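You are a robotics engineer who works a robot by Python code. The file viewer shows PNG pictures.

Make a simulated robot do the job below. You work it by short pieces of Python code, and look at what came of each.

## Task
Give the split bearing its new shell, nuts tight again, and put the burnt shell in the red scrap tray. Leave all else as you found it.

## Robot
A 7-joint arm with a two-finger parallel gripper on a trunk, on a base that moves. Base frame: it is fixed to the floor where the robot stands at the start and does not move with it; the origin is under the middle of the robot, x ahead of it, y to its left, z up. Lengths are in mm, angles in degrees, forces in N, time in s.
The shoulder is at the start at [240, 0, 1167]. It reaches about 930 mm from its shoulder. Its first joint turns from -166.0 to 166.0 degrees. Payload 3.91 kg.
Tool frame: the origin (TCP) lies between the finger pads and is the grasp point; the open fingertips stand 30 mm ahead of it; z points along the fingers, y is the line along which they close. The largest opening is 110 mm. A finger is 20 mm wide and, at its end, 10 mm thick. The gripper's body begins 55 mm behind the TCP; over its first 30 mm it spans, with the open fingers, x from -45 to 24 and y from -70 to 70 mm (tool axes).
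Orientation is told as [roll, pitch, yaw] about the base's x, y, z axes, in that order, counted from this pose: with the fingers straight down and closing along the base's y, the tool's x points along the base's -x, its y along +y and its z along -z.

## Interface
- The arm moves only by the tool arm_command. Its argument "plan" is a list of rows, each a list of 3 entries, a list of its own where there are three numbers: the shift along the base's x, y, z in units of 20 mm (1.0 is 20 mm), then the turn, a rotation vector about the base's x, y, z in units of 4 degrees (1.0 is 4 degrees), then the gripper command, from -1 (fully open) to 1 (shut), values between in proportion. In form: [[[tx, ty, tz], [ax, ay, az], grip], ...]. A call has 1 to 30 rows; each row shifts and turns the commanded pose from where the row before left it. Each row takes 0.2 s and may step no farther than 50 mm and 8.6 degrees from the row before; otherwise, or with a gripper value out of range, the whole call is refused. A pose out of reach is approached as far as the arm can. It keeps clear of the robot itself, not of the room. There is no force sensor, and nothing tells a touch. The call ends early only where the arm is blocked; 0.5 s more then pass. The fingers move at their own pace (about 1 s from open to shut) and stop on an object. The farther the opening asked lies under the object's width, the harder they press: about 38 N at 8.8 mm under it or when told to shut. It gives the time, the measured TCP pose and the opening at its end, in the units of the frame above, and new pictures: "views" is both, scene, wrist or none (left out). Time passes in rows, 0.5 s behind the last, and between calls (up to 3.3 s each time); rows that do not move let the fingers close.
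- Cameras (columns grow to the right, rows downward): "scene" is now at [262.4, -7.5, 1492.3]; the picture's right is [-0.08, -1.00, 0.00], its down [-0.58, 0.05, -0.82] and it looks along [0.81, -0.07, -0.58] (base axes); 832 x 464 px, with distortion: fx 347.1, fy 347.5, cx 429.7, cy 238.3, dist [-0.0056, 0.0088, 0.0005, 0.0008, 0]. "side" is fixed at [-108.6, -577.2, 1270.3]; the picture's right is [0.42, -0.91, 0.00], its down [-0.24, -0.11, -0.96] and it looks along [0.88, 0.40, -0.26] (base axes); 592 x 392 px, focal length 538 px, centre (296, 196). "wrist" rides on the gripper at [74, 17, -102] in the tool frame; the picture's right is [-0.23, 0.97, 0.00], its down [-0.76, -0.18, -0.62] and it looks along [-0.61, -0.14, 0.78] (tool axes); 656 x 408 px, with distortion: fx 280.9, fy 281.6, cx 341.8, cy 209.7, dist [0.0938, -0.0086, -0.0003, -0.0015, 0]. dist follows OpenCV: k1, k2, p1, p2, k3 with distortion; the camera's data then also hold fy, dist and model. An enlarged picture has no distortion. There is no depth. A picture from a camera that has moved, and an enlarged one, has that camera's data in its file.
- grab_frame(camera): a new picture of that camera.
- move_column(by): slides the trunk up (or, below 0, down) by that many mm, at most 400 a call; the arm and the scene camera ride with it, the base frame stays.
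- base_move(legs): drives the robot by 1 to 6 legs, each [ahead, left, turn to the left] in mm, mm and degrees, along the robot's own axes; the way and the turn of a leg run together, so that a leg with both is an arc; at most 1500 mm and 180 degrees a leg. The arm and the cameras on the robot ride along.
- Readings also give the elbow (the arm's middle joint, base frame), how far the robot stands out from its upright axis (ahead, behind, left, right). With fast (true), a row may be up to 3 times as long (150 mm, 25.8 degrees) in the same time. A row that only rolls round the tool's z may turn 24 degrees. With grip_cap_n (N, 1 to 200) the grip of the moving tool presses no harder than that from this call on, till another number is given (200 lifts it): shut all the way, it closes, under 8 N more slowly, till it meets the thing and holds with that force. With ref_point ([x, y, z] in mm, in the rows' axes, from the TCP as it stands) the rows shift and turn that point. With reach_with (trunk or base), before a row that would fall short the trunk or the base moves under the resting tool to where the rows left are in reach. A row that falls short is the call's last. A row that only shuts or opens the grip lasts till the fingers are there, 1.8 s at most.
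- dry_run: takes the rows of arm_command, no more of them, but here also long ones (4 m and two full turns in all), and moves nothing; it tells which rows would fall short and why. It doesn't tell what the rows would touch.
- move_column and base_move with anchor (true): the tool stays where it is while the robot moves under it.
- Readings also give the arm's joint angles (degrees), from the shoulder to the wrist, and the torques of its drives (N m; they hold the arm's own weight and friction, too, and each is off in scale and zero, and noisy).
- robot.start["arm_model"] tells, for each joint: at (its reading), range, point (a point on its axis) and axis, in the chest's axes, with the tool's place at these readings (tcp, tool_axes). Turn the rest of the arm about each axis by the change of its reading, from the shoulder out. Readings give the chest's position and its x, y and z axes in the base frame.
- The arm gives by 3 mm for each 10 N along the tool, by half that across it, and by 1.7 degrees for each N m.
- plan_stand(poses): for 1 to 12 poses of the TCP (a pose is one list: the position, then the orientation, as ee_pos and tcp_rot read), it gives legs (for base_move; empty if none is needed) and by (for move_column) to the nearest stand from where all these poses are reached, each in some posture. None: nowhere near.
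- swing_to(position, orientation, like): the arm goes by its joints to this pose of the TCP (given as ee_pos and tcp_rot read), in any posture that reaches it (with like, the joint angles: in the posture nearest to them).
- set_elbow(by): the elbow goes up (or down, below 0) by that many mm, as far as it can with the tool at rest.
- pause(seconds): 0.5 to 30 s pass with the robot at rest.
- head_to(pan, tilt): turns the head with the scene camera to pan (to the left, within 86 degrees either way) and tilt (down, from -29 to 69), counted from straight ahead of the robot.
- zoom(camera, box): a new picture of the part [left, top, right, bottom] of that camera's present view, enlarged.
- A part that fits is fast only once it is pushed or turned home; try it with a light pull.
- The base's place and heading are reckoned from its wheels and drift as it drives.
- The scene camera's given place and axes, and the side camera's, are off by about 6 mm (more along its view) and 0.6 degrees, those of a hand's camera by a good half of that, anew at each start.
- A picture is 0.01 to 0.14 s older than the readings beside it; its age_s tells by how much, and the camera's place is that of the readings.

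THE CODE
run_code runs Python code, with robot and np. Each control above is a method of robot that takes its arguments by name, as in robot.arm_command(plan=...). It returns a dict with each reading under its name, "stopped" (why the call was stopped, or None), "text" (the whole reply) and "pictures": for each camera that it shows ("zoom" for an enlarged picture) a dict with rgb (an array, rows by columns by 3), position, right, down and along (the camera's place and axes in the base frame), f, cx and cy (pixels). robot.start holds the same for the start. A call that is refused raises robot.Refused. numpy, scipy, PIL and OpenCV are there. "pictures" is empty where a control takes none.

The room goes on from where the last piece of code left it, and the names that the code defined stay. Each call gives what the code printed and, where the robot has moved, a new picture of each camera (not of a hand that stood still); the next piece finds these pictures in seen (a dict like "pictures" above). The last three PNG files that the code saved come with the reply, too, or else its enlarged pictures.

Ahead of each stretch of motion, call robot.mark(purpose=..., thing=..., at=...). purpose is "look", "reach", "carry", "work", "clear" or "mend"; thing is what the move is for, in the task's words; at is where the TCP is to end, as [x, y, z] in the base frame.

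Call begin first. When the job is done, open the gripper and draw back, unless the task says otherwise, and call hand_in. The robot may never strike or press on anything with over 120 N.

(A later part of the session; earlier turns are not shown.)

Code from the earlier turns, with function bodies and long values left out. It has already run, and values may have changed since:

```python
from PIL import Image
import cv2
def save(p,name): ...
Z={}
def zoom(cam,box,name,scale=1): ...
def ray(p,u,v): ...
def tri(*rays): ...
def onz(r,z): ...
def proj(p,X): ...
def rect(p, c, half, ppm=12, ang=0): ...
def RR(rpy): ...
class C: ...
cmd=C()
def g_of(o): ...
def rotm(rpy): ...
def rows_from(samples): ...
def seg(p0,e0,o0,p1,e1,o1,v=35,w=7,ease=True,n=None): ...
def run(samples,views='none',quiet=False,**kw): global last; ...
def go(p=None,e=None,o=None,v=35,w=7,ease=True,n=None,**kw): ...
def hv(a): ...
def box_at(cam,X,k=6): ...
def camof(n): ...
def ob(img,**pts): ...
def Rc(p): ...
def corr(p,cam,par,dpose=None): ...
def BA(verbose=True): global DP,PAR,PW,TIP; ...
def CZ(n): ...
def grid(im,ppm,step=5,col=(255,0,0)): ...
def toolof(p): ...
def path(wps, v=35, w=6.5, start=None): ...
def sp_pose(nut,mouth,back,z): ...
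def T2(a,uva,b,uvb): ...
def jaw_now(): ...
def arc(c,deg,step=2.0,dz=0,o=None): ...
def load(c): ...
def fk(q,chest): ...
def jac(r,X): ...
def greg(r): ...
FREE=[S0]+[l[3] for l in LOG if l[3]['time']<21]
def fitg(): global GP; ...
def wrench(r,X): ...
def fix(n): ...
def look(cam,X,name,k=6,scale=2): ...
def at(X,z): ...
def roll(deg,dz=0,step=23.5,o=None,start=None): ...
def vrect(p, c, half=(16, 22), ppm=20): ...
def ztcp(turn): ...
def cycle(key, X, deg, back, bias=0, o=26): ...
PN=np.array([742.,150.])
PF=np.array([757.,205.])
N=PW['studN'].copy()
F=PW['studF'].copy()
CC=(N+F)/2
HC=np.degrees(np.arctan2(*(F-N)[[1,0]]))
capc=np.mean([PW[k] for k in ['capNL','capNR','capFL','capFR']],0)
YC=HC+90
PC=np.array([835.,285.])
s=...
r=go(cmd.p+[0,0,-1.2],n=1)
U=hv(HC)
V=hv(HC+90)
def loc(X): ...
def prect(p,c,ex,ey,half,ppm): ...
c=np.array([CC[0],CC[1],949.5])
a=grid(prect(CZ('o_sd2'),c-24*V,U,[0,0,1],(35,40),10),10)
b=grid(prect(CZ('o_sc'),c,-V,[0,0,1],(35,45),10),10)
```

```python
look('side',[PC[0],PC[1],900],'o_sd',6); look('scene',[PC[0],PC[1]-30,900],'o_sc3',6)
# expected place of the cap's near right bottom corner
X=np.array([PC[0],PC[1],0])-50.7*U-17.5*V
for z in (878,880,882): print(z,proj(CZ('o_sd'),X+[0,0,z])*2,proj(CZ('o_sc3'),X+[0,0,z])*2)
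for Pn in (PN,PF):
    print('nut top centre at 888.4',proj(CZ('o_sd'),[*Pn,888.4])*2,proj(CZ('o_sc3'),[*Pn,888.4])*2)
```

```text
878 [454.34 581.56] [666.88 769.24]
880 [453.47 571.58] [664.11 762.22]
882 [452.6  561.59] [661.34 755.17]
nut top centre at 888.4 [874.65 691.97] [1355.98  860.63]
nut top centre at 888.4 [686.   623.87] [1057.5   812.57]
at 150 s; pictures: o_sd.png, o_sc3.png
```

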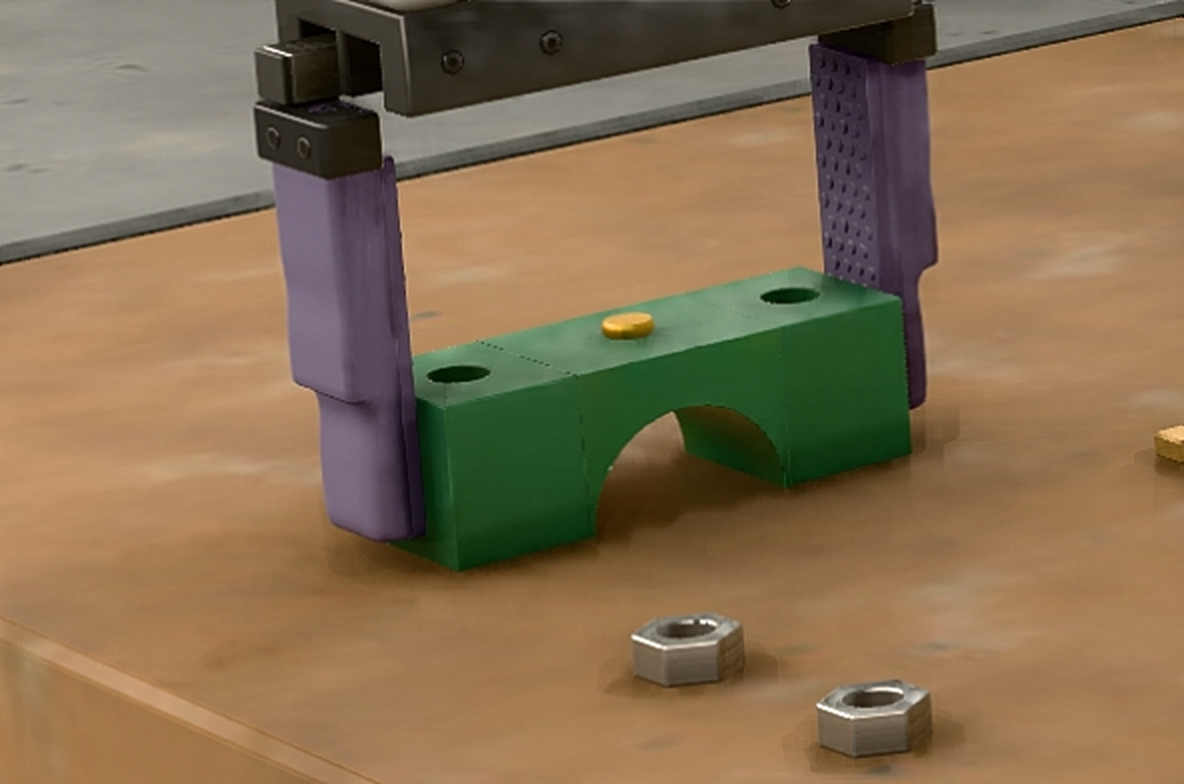

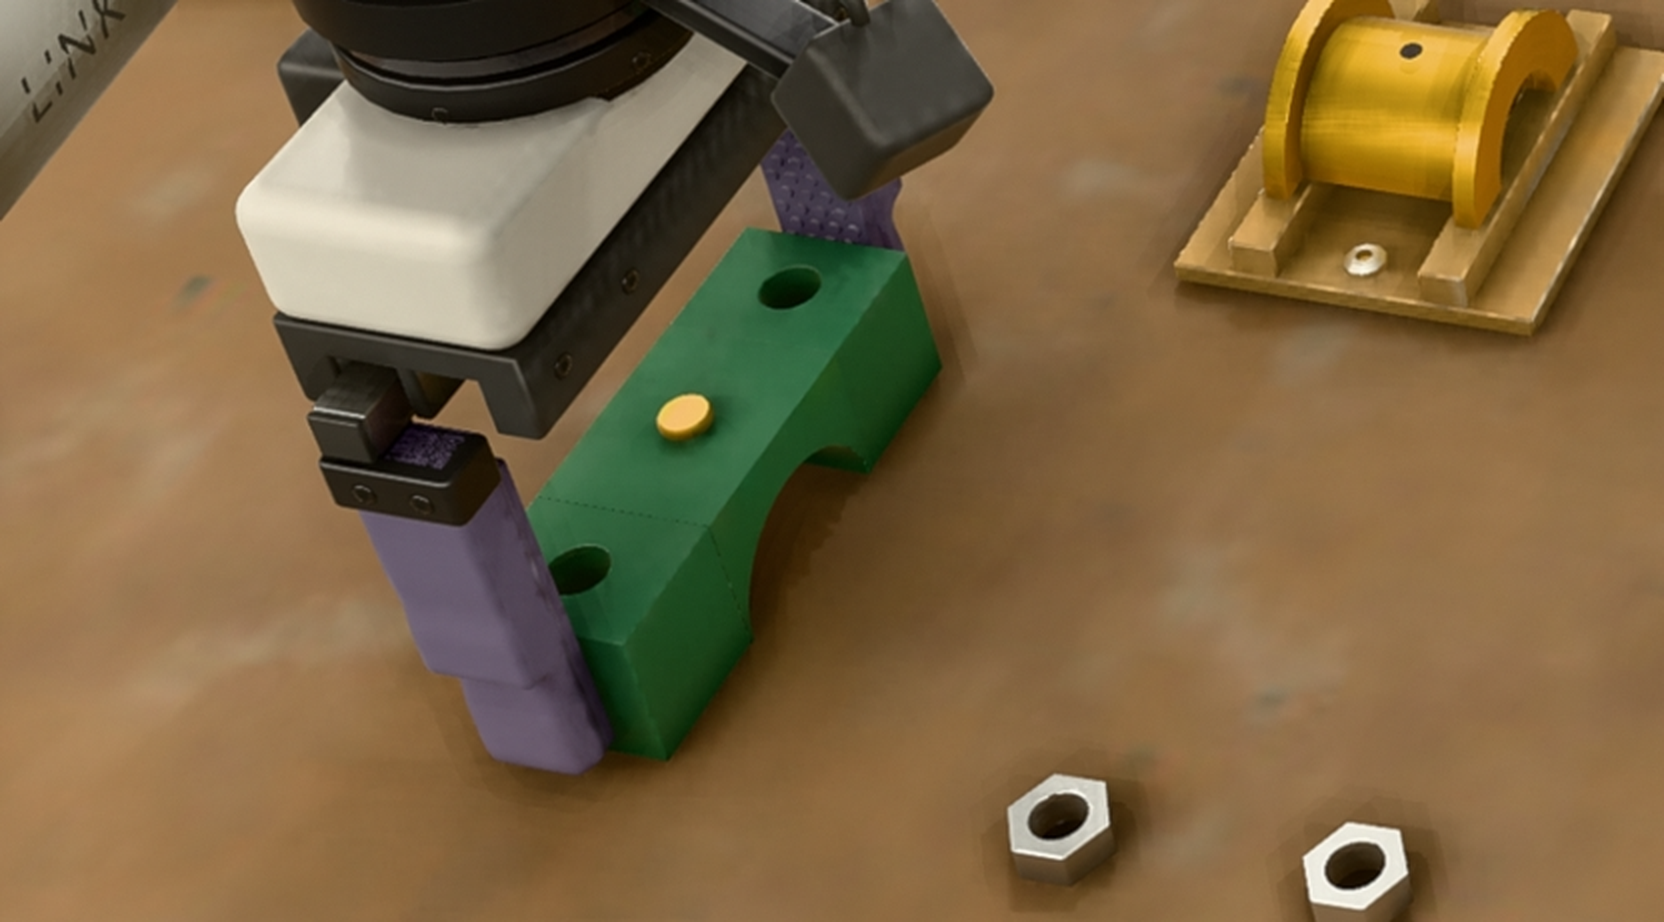

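```python
ZT=879.4
r=go(cmd.p+[0,0,-1.1],n=1); print(wrench(r,cmd.p))
CAPDOWN=cmd.p.copy()
robot.mark(purpose='clear',thing='bearing cap',at=list(cmd.p+[0,0,36]))
r=go(o=110,n=1,quiet=True)
robot.mark(purpose='reach',thing='burnt shell',at=[CC[0],CC[1],998])
s=seg(cmd.p,cmd.rpy,110,cmd.p+[0,0,36],cmd.rpy,110,n=3,ease=False)
s+=path([([833,225,1010],[0,0,52],95),([830,40,1045],[0,0,HC+8],62),(at(CC,1035),[0,0,HC],60,25),(at(CC,1014),[0,0,HC],60,12)],start=s[-1])
r=run(s); FREE.append(r); fitg()
look('scene',CC+[0,0,-30],'p_sc',6); look('wrist',CC+[0,0,-25],'p_w',2.5); look('side',[PC[0],PC[1]-60,900],'p_sd',4);
```

```text
t 149.9 cmd [835.45 284.3  916.  ] [ 0.    0.   73.36] err [ 0.95  1.   -0.5 ] [ 0.1  -0.03  0.04] open 101.7 j7 -77.3 tq [-0.71, 23.63, -7.99, 1.21, 0.03, 0.22, -0.12]
[-3.93 -1.64  4.99  0.37 -0.87  0.06]
t 154.8 cmd [ 829.67    0.5  1015.  ] [  0.     0.   -16.64] err [-0.77  0.9  -0.1 ] [ 0.03  0.1  -0.16] open 60.1 j7 -23.7 tq [-0.56, 18.32, -7.47, 0.58, -0.07, 0.02, -0.07]
at 155 s; pictures: scene, wrist, side, p_sc.png, p_w.png, p_sd.png
```

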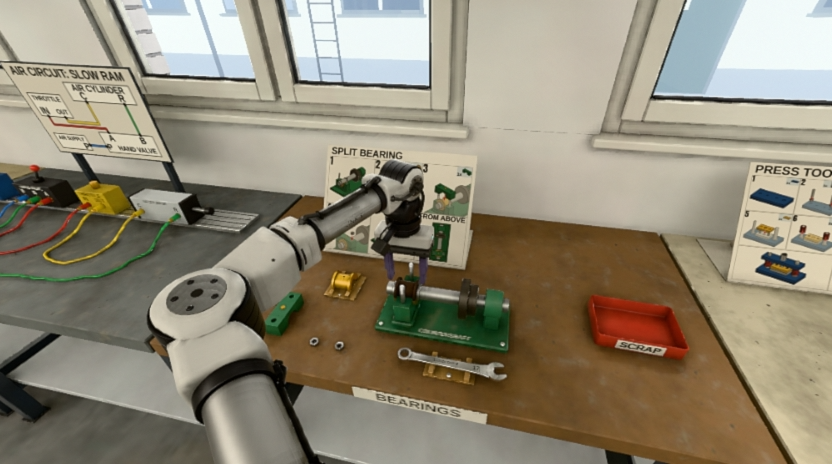

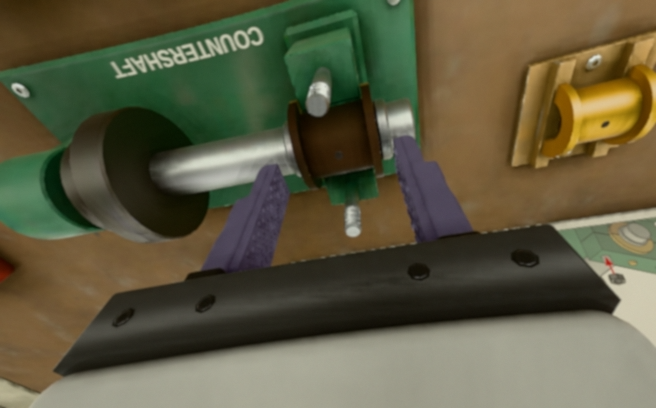

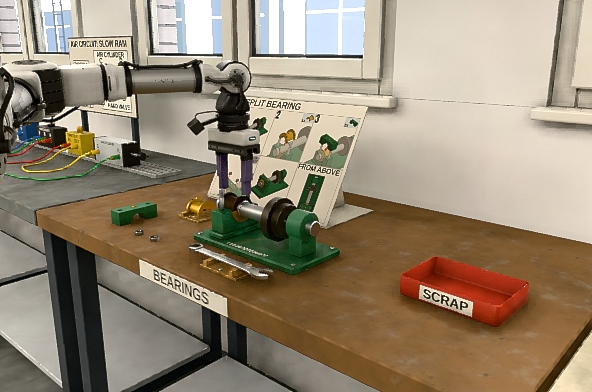

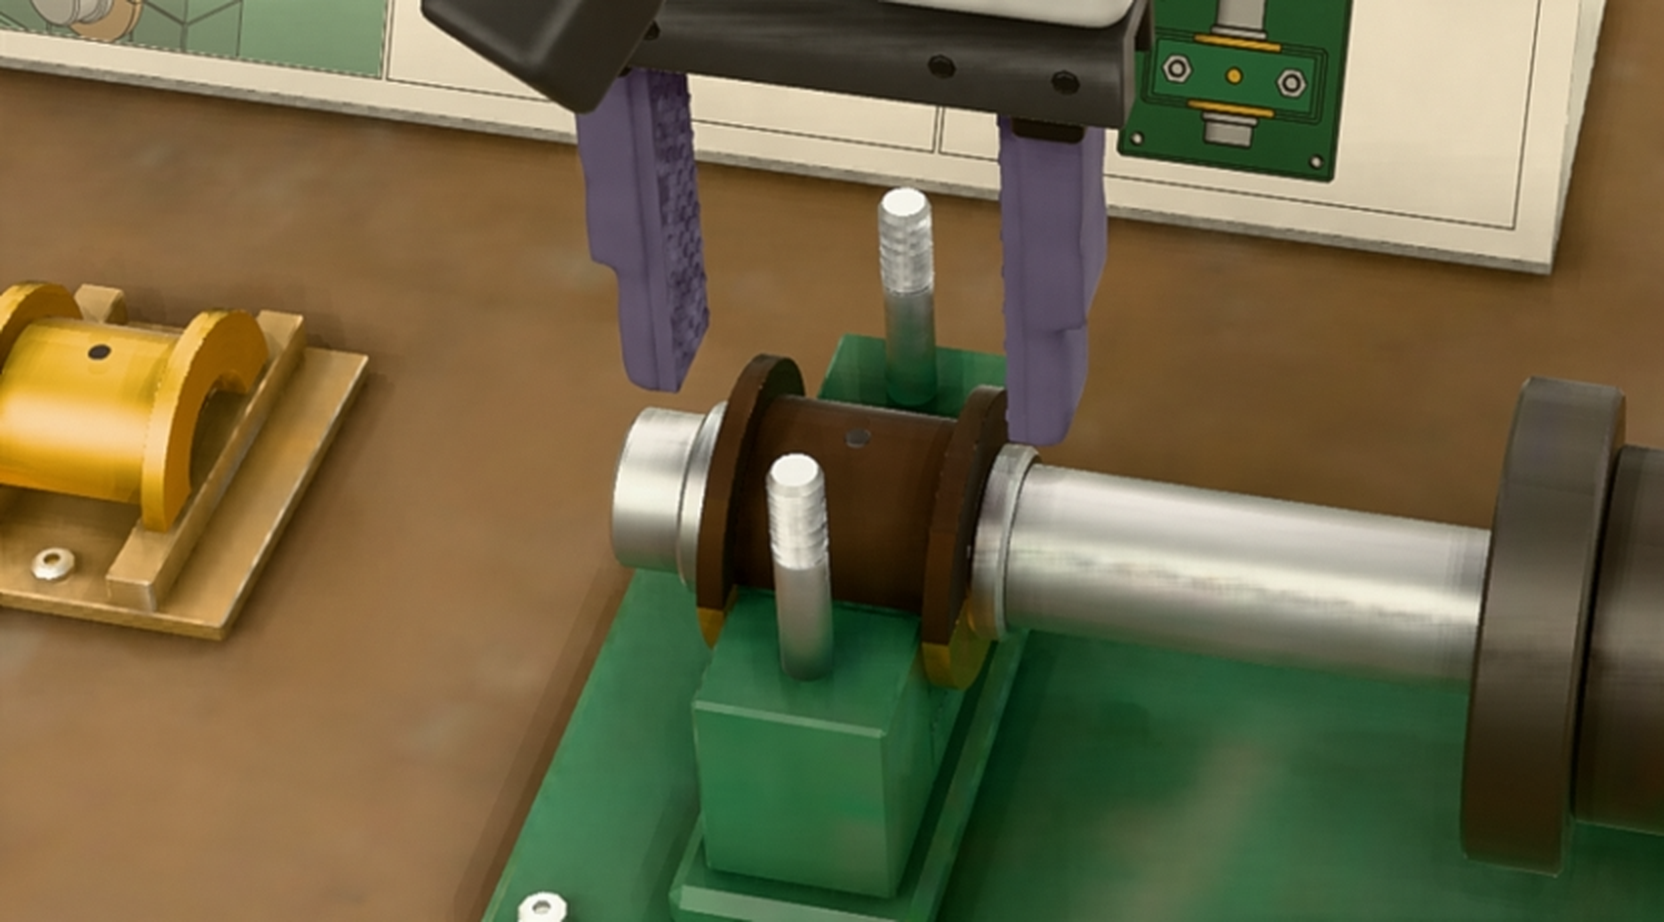

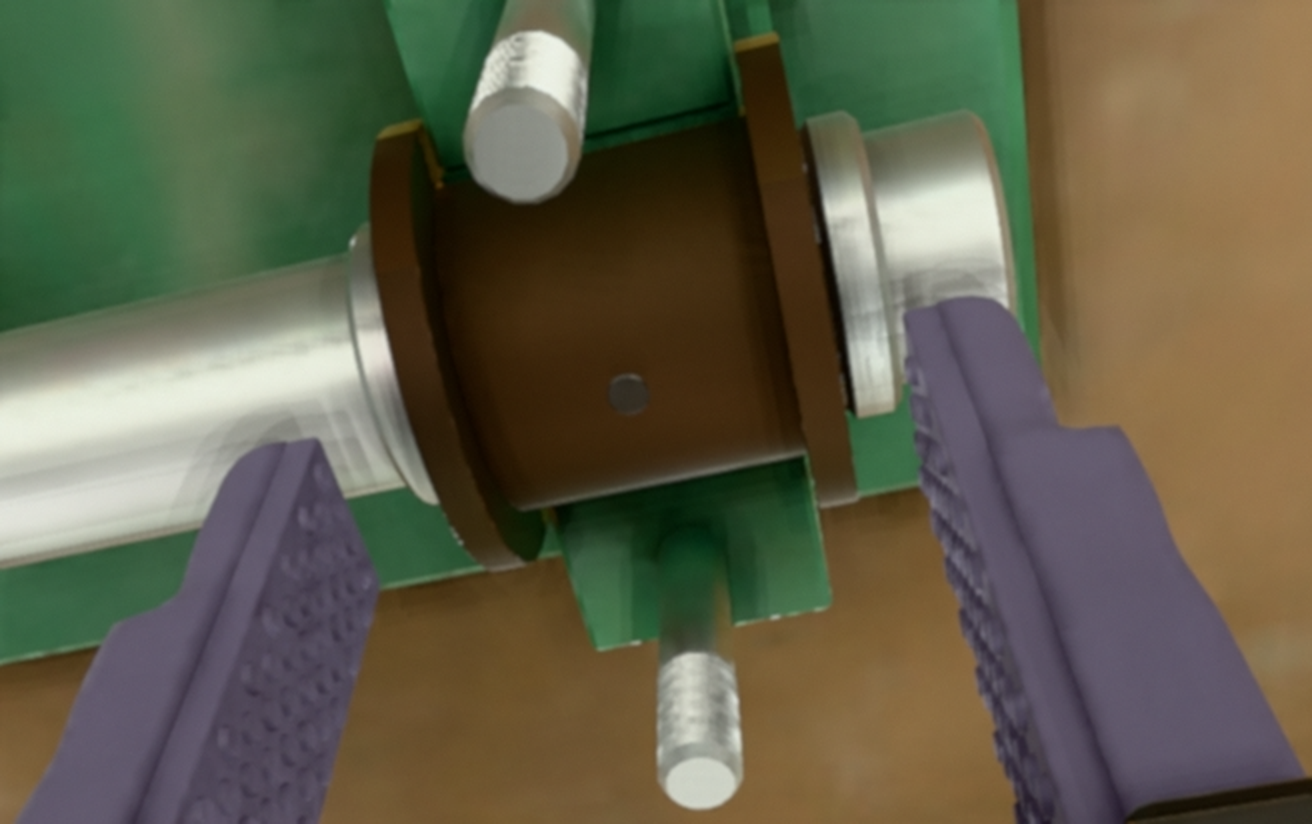

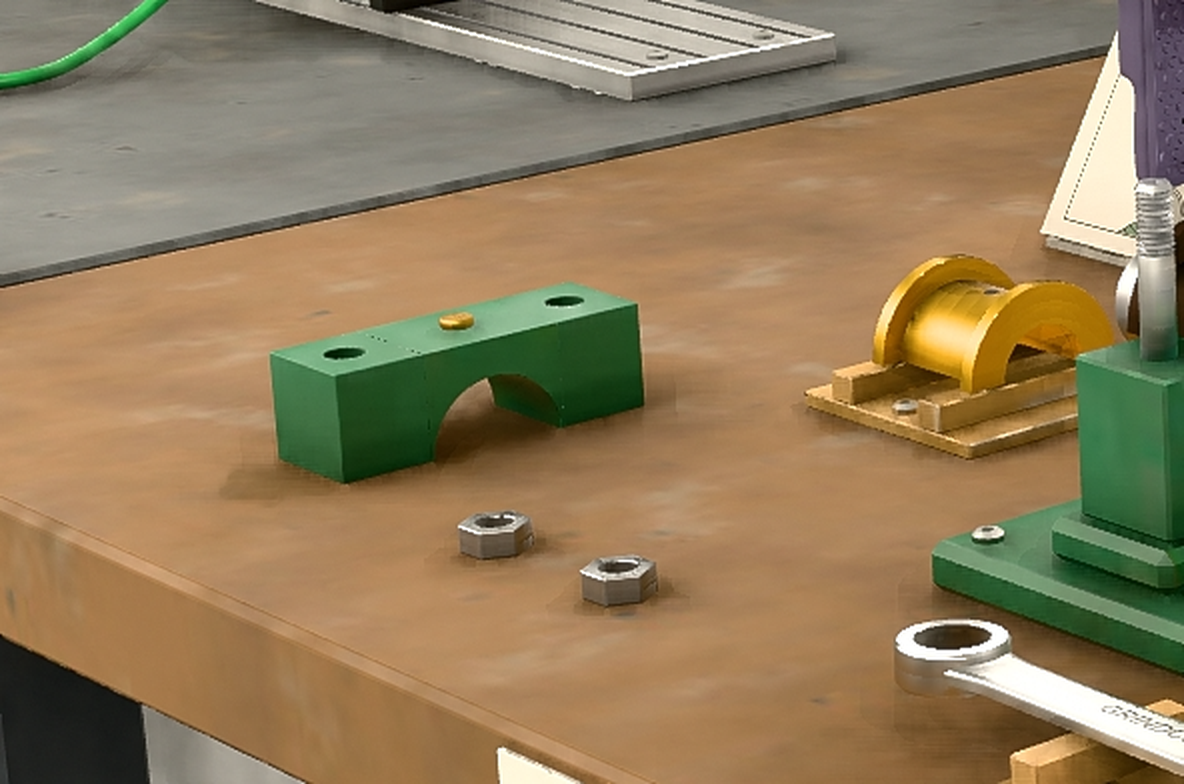

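```python
look('wrist',PW['shHole']+[0,0,-10],'p_w2',3,scale=2)
print(loc(onz(ray(CZ('p_w'),519/2,152/2),996.3)),loc(onz(ray(CZ('p_w'),698/2,782/2),996.3)),loc(onz(ray(CZ('p_w'),629/2,394/2),970.5)))
r=go(at(CC,998),n=3,o=57); print(wrench(r,cmd.p))
SHPOSE=cmd.p.copy()
r=go(o=0,n=1); print(wrench(r,cmd.p))
look('wrist',CC+[0,0,-25],'refS0',2.5,scale=0)
robot.mark(purpose='carry',thing='burnt shell: lift off the shaft',at=[CC[0],CC[1],1008])
r=go(cmd.p+[0,0,8],n=3); print(wrench(r,cmd.p))
look('side',CC+[0,0,-20],'q_sd',6); look('wrist',CC+[0,0,-18],'refS',2.5);
```

```text
[-37.46   0.3  996.3 ] [ 36.59   0.03 996.3 ] [ -0.36   0.47 970.5 ]
t 156.1 cmd [829.67   0.5  999.  ] [  0.     0.   -16.64] err [0.33 0.9  0.8 ] [ 0.03  0.1  -0.16] open 57.0 j7 -23.6 tq [-0.47, 18.52, -7.51, 0.41, -0.02, 0.08, -0.09]
[ 0.33 -0.1   0.4   0.05  0.1   0.02]
t 157.3 cmd [829.67   0.5  999.  ] [  0.     0.   -16.64] err [0.33 0.6  0.9 ] [-0.07  0.12 -0.26] open 47.2 j7 -23.6 tq [-0.66, 17.49, -6.17, 0.94, 0.11, 0.06, -0.13]
[-2.26  0.13 -2.74  0.11 -0.5   0.07]
t 158.4 cmd [ 829.67    0.5  1007.  ] [  0.     0.   -16.64] err [0.73 0.9  0.7 ] [-0.07  0.12 -0.16] open 47.2 j7 -23.6 tq [0.03, 19.15, -8.25, 0.09, -0.1, -0.02, -0.01]
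[ 2.81 -0.8   2.49  0.19  0.74 -0.06]
at 158 s; pictures: scene, wrist, side, p_w2.png, q_sd.png, refS.png
```

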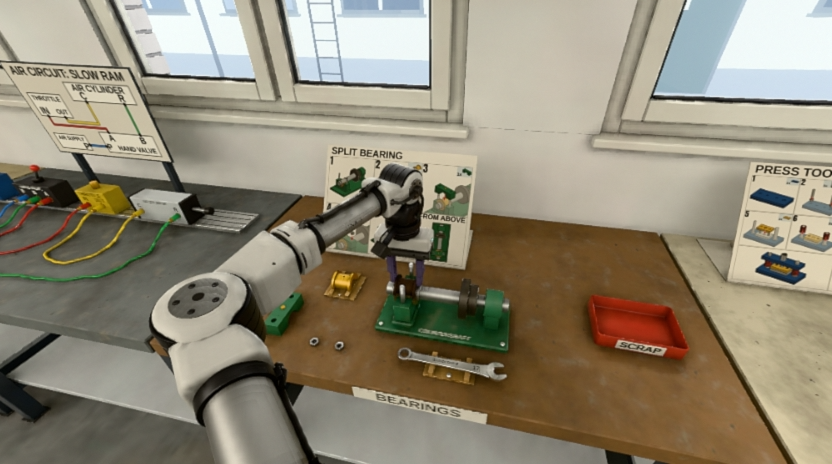

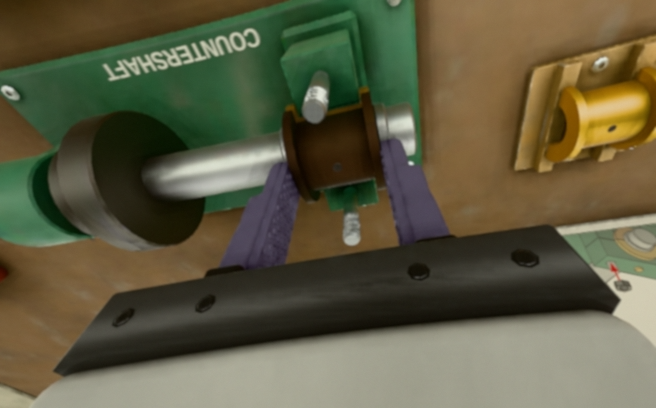

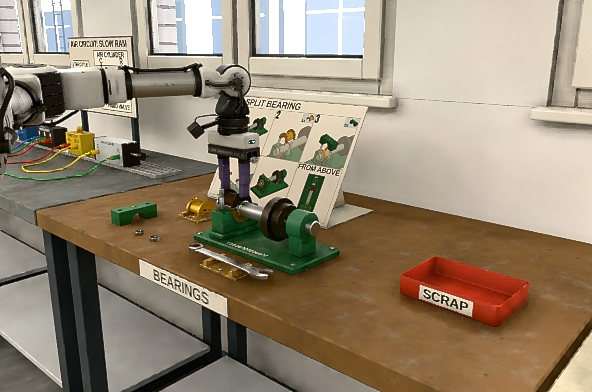

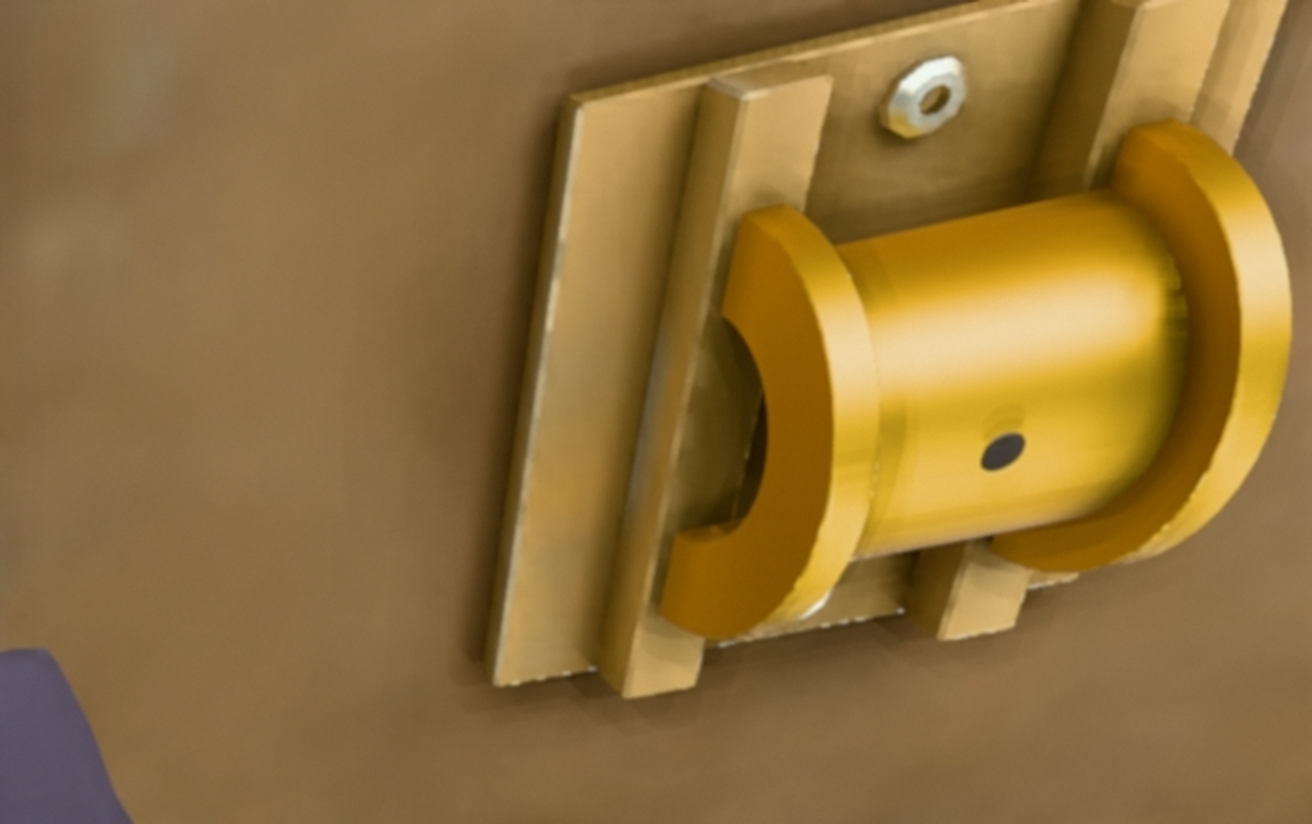

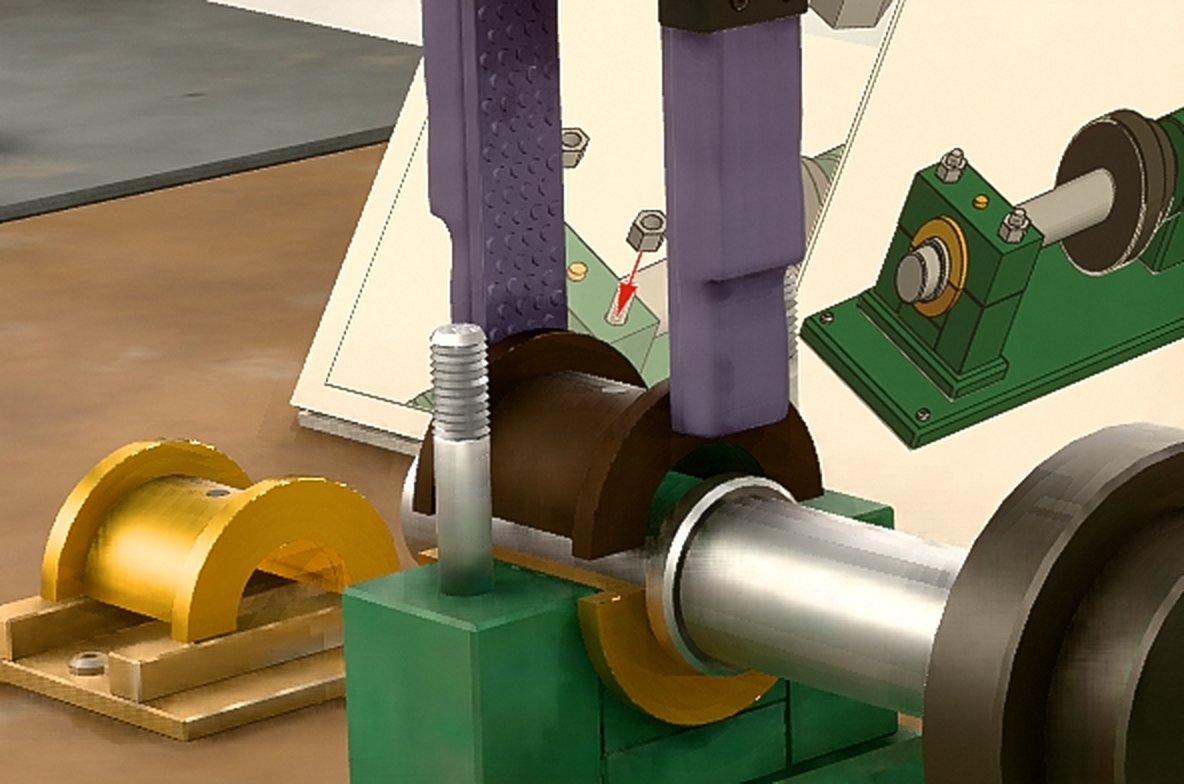

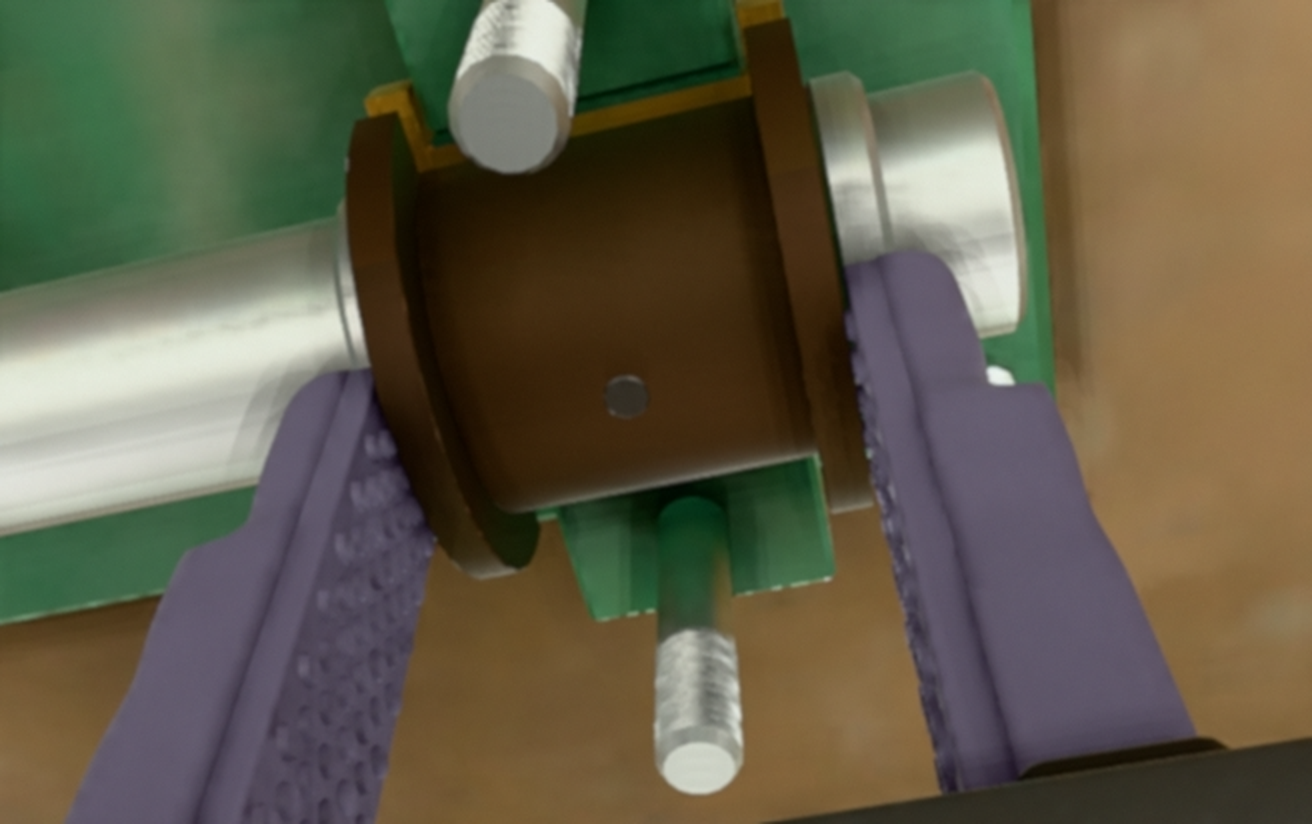

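```python
look('side',[735,-485,900],'tray_sd',4,scale=1)
cs=[onz(ray(CZ('sc4'),u,v),913) for u,v in [(178,98),(580,160),(670,375),(213,295)]]; print(np.array(cs)); TC=np.mean(cs,0); print(TC)
robot.mark(purpose='carry',thing='burnt shell to the red scrap tray',at=[TC[0],TC[1],932])
s=seg(cmd.p,cmd.rpy,0,at(CC,1030),cmd.rpy,0,n=2,ease=False)
s+=path([(at(CC-35*V,1062),cmd.rpy,0,18),(at(CC-250*V,1060),[0,0,HC-2],0,30),(at(TC+25*V,1005),[0,0,HC-4],0,30),(at(TC,960),[0,0,HC-4],0,20),(at(TC,934),[0,0,HC-4],0,8)],start=s[-1])
print(len(s),robot.dry_run(plan=rows_from(s))['text'])
r=run(s); print(wrench(r,cmd.p))
look('scene',[TC[0],TC[1],900],'t_sc',5); look('wrist',[TC[0],TC[1],900],'t_w',1.6);
```

```text
[[ 816.47 -428.35  913.  ]
 [ 764.96 -585.19  913.  ]
 [ 655.59 -547.9   913.  ]
 [ 707.3  -391.17  913.  ]]
[ 736.08 -488.15  913.  ]
26 every row is in reach
t 163.9 cmd [ 736.53 -488.85  935.  ] [  0.     0.   -20.64] err [0.67 0.05 0.  ] [0.11 0.28 0.14] open 47.2 j7 -44.8 tq [-0.44, 23.09, -4.74, 1.0, 0.03, 0.15, -0.12]
[-1.81  1.53  0.82 -0.31 -0.44  0.05]
at 164 s; pictures: scene, wrist, side, tray_sd.png, t_sc.png, t_w.png
```

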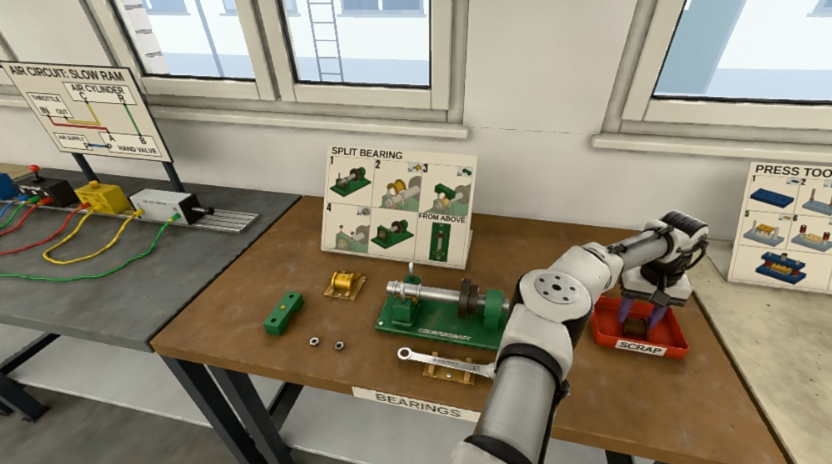

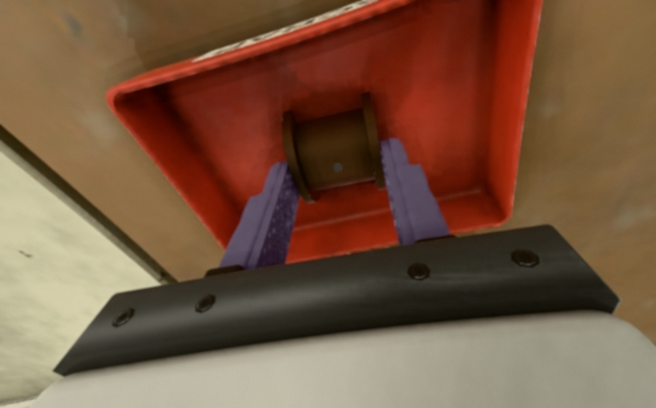

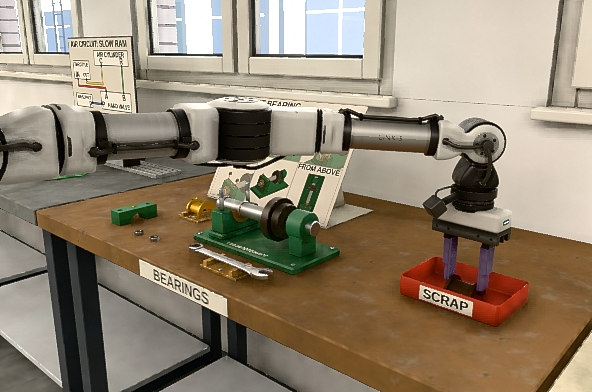

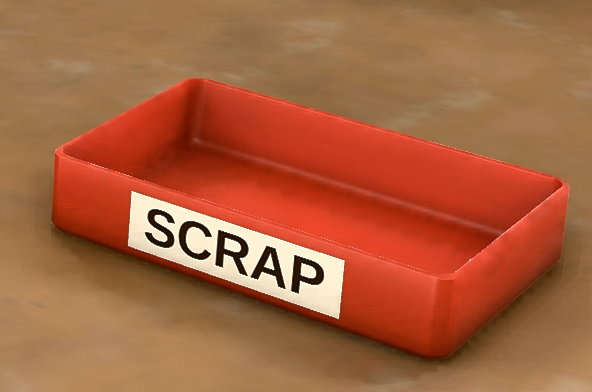

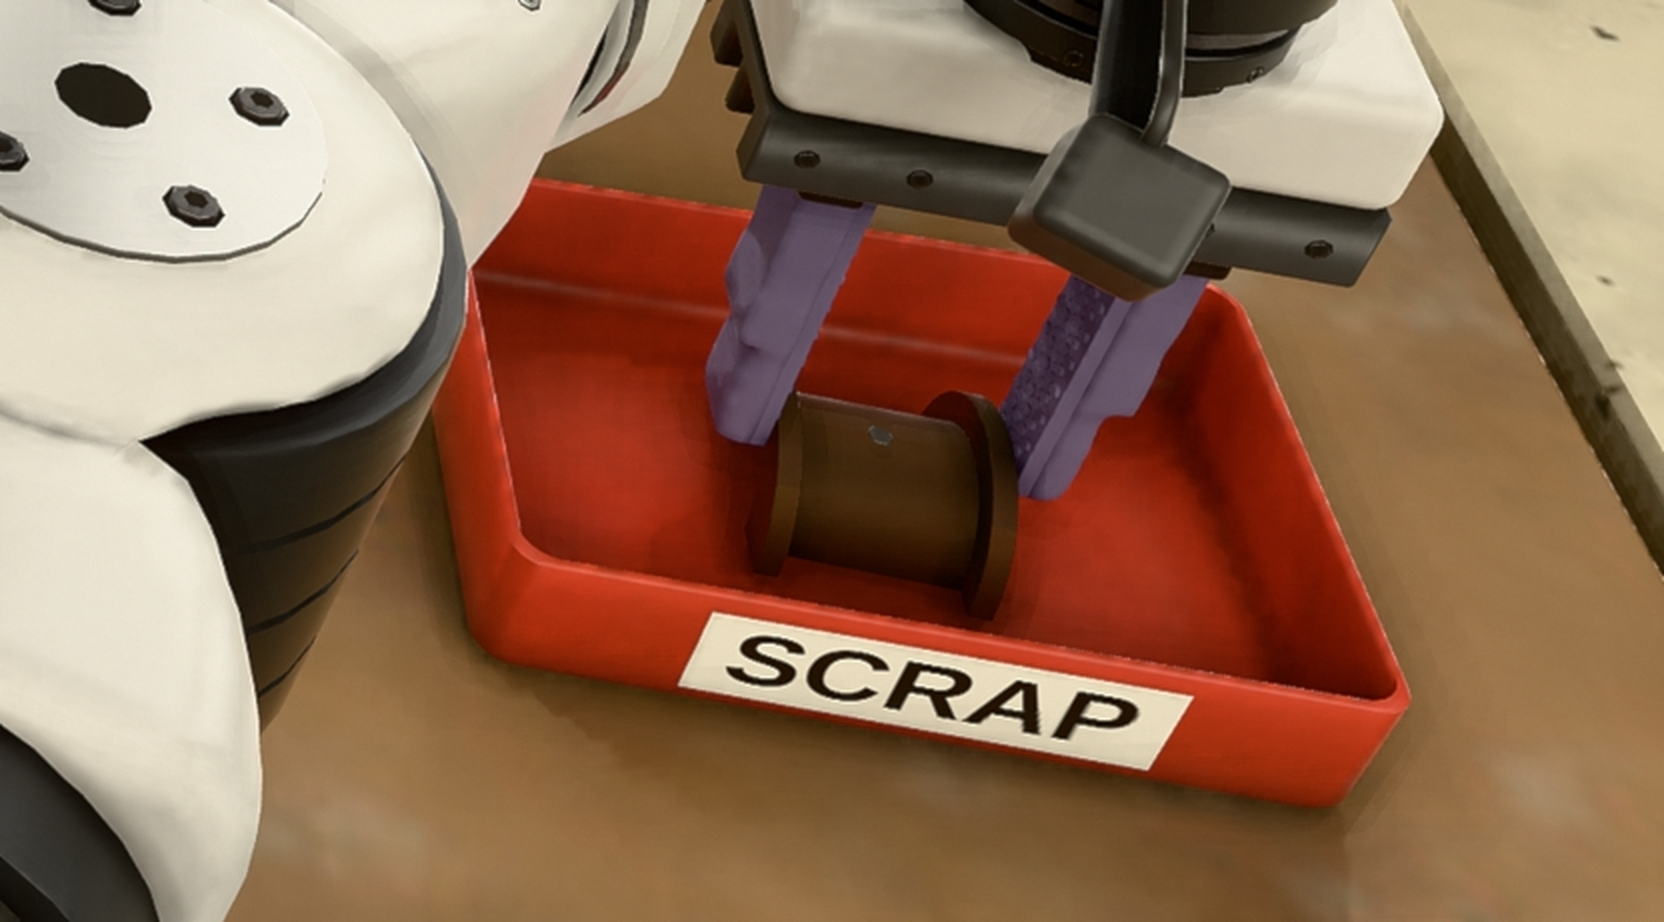

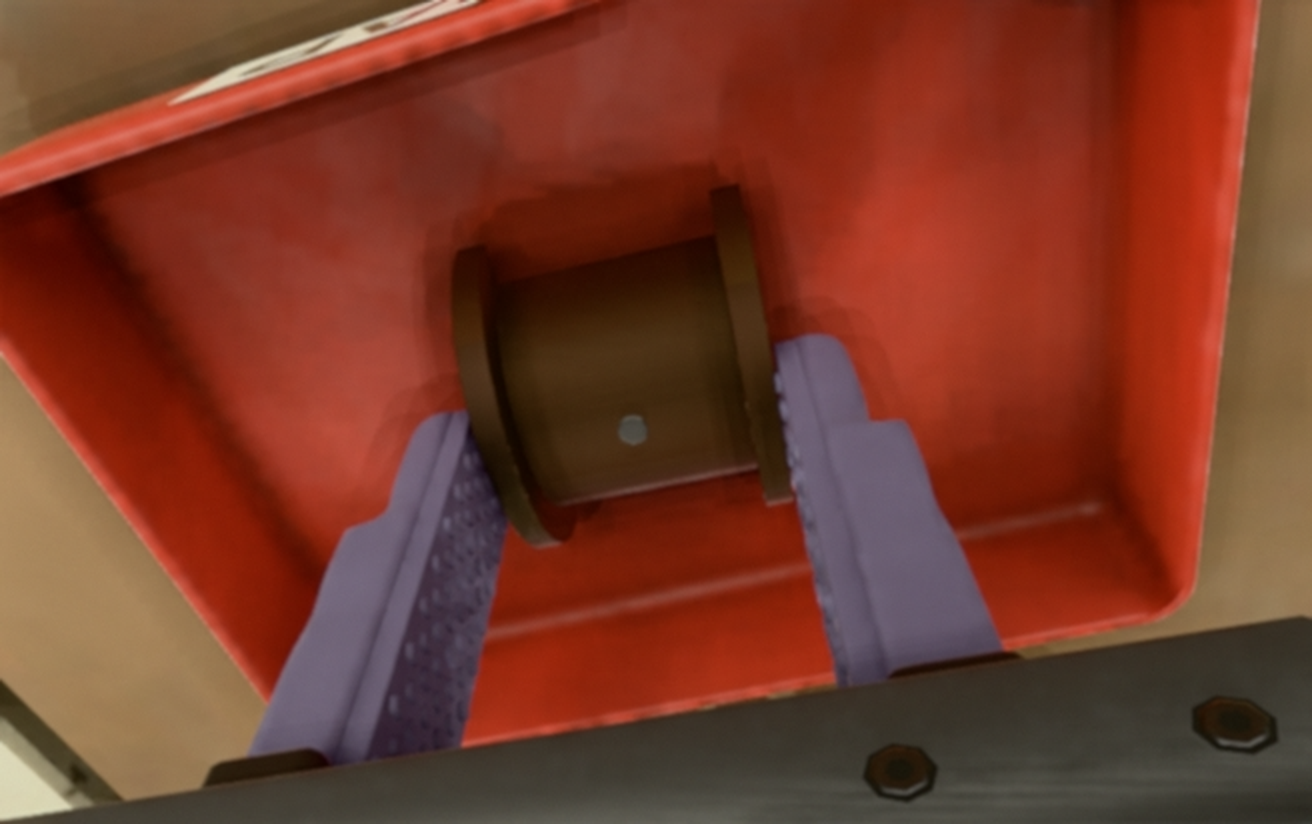

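```python
ob('p_w2',shHole=(1003,452),shFlR=(747,213),shScrew=(934,98),shPlateNR=(579,103))
ob('p_w',studN=(519,152),studF=(698,782),Tpm=(317,438),Tpp=(905,315))
ob('o_sc3',shHole=(1410,51),shScrew=(1364,256),shFlR=(1474,227),shFlL=(1268,193))
BA(False)
for k in ['shHole','shFlR','shFlL','studN','studF']: print(k,PW[k])
d=PW['shFlL']-PW['shFlR']; YSH=np.degrees(np.arctan2(d[1],d[0]))-90; print(YSH,np.linalg.norm(d))
SC=(PW['shFlL']+PW['shFlR'])/2+27.7*hv(YSH); print(SC)
r=go(cmd.p+[0,0,-3.5],n=2); print(wrench(r,cmd.p))
robot.mark(purpose='clear',thing='burnt shell',at=list(cmd.p+[0,0,20]))
r=go(o=62,n=1,quiet=True)
robot.mark(purpose='reach',thing='new shell',at=[SC[0],SC[1],SC[2]+48.5])
s=seg(cmd.p,cmd.rpy,62,cmd.p+[0,0,22],cmd.rpy,62,n=1,ease=False)
s+=path([([765,-400,1025],[0,0,-20],62,40),([850,-40,1055],[0,0,-18],62,42),([915,125,1035],[0,0,YSH],62,36),(at(SC,990),[0,0,YSH],60,22),(at(SC,SC[2]+64),[0,0,YSH],60,14)],start=s[-1])
print(len(s),robot.dry_run(plan=rows_from(s))['text'])
r=run(s); FREE.append(r); fitg()
look('scene',[TC[0],TC[1],900],'t_sc',5,scale=1); look('wrist',SC+[0,0,20],'u_w',2.5); look('side',SC+[0,0,20],'u_sd',6)
```

```text
shHole [929.36 159.44 914.09]
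shFlR [896.22 145.07 893.28]
shFlL [910.49 190.12 893.15]
studN [793.67  11.88 996.21]
studF [864.57  -9.36 996.3 ]
-17.58427633563312 47.26162399985837
[929.76 159.23 893.22]
t 164.6 cmd [ 736.53 -488.85  931.5 ] [  0.     0.   -20.64] err [0.07 0.95 1.6 ] [-0.02  0.22  0.14] open 47.2 j7 -45.0 tq [0.21, 21.15, -4.0, 0.51, 0.1, 0.1, -0.01]
[ 3.98 -5.17 -2.49  1.15  0.72 -0.06]
24 every row is in reach
t 170.9 cmd [930.21 158.53 958.22] [  0.     0.   -17.58] err [0.59 1.37 0.48] [ 0.    0.   -0.02] open 60.2 j7 13.5 tq [-0.35, 22.36, -3.68, 0.92, -0.02, 0.1, -0.07]
at 171 s; pictures: scene, wrist, side, t_sc.png, u_w.png, u_sd.png
```

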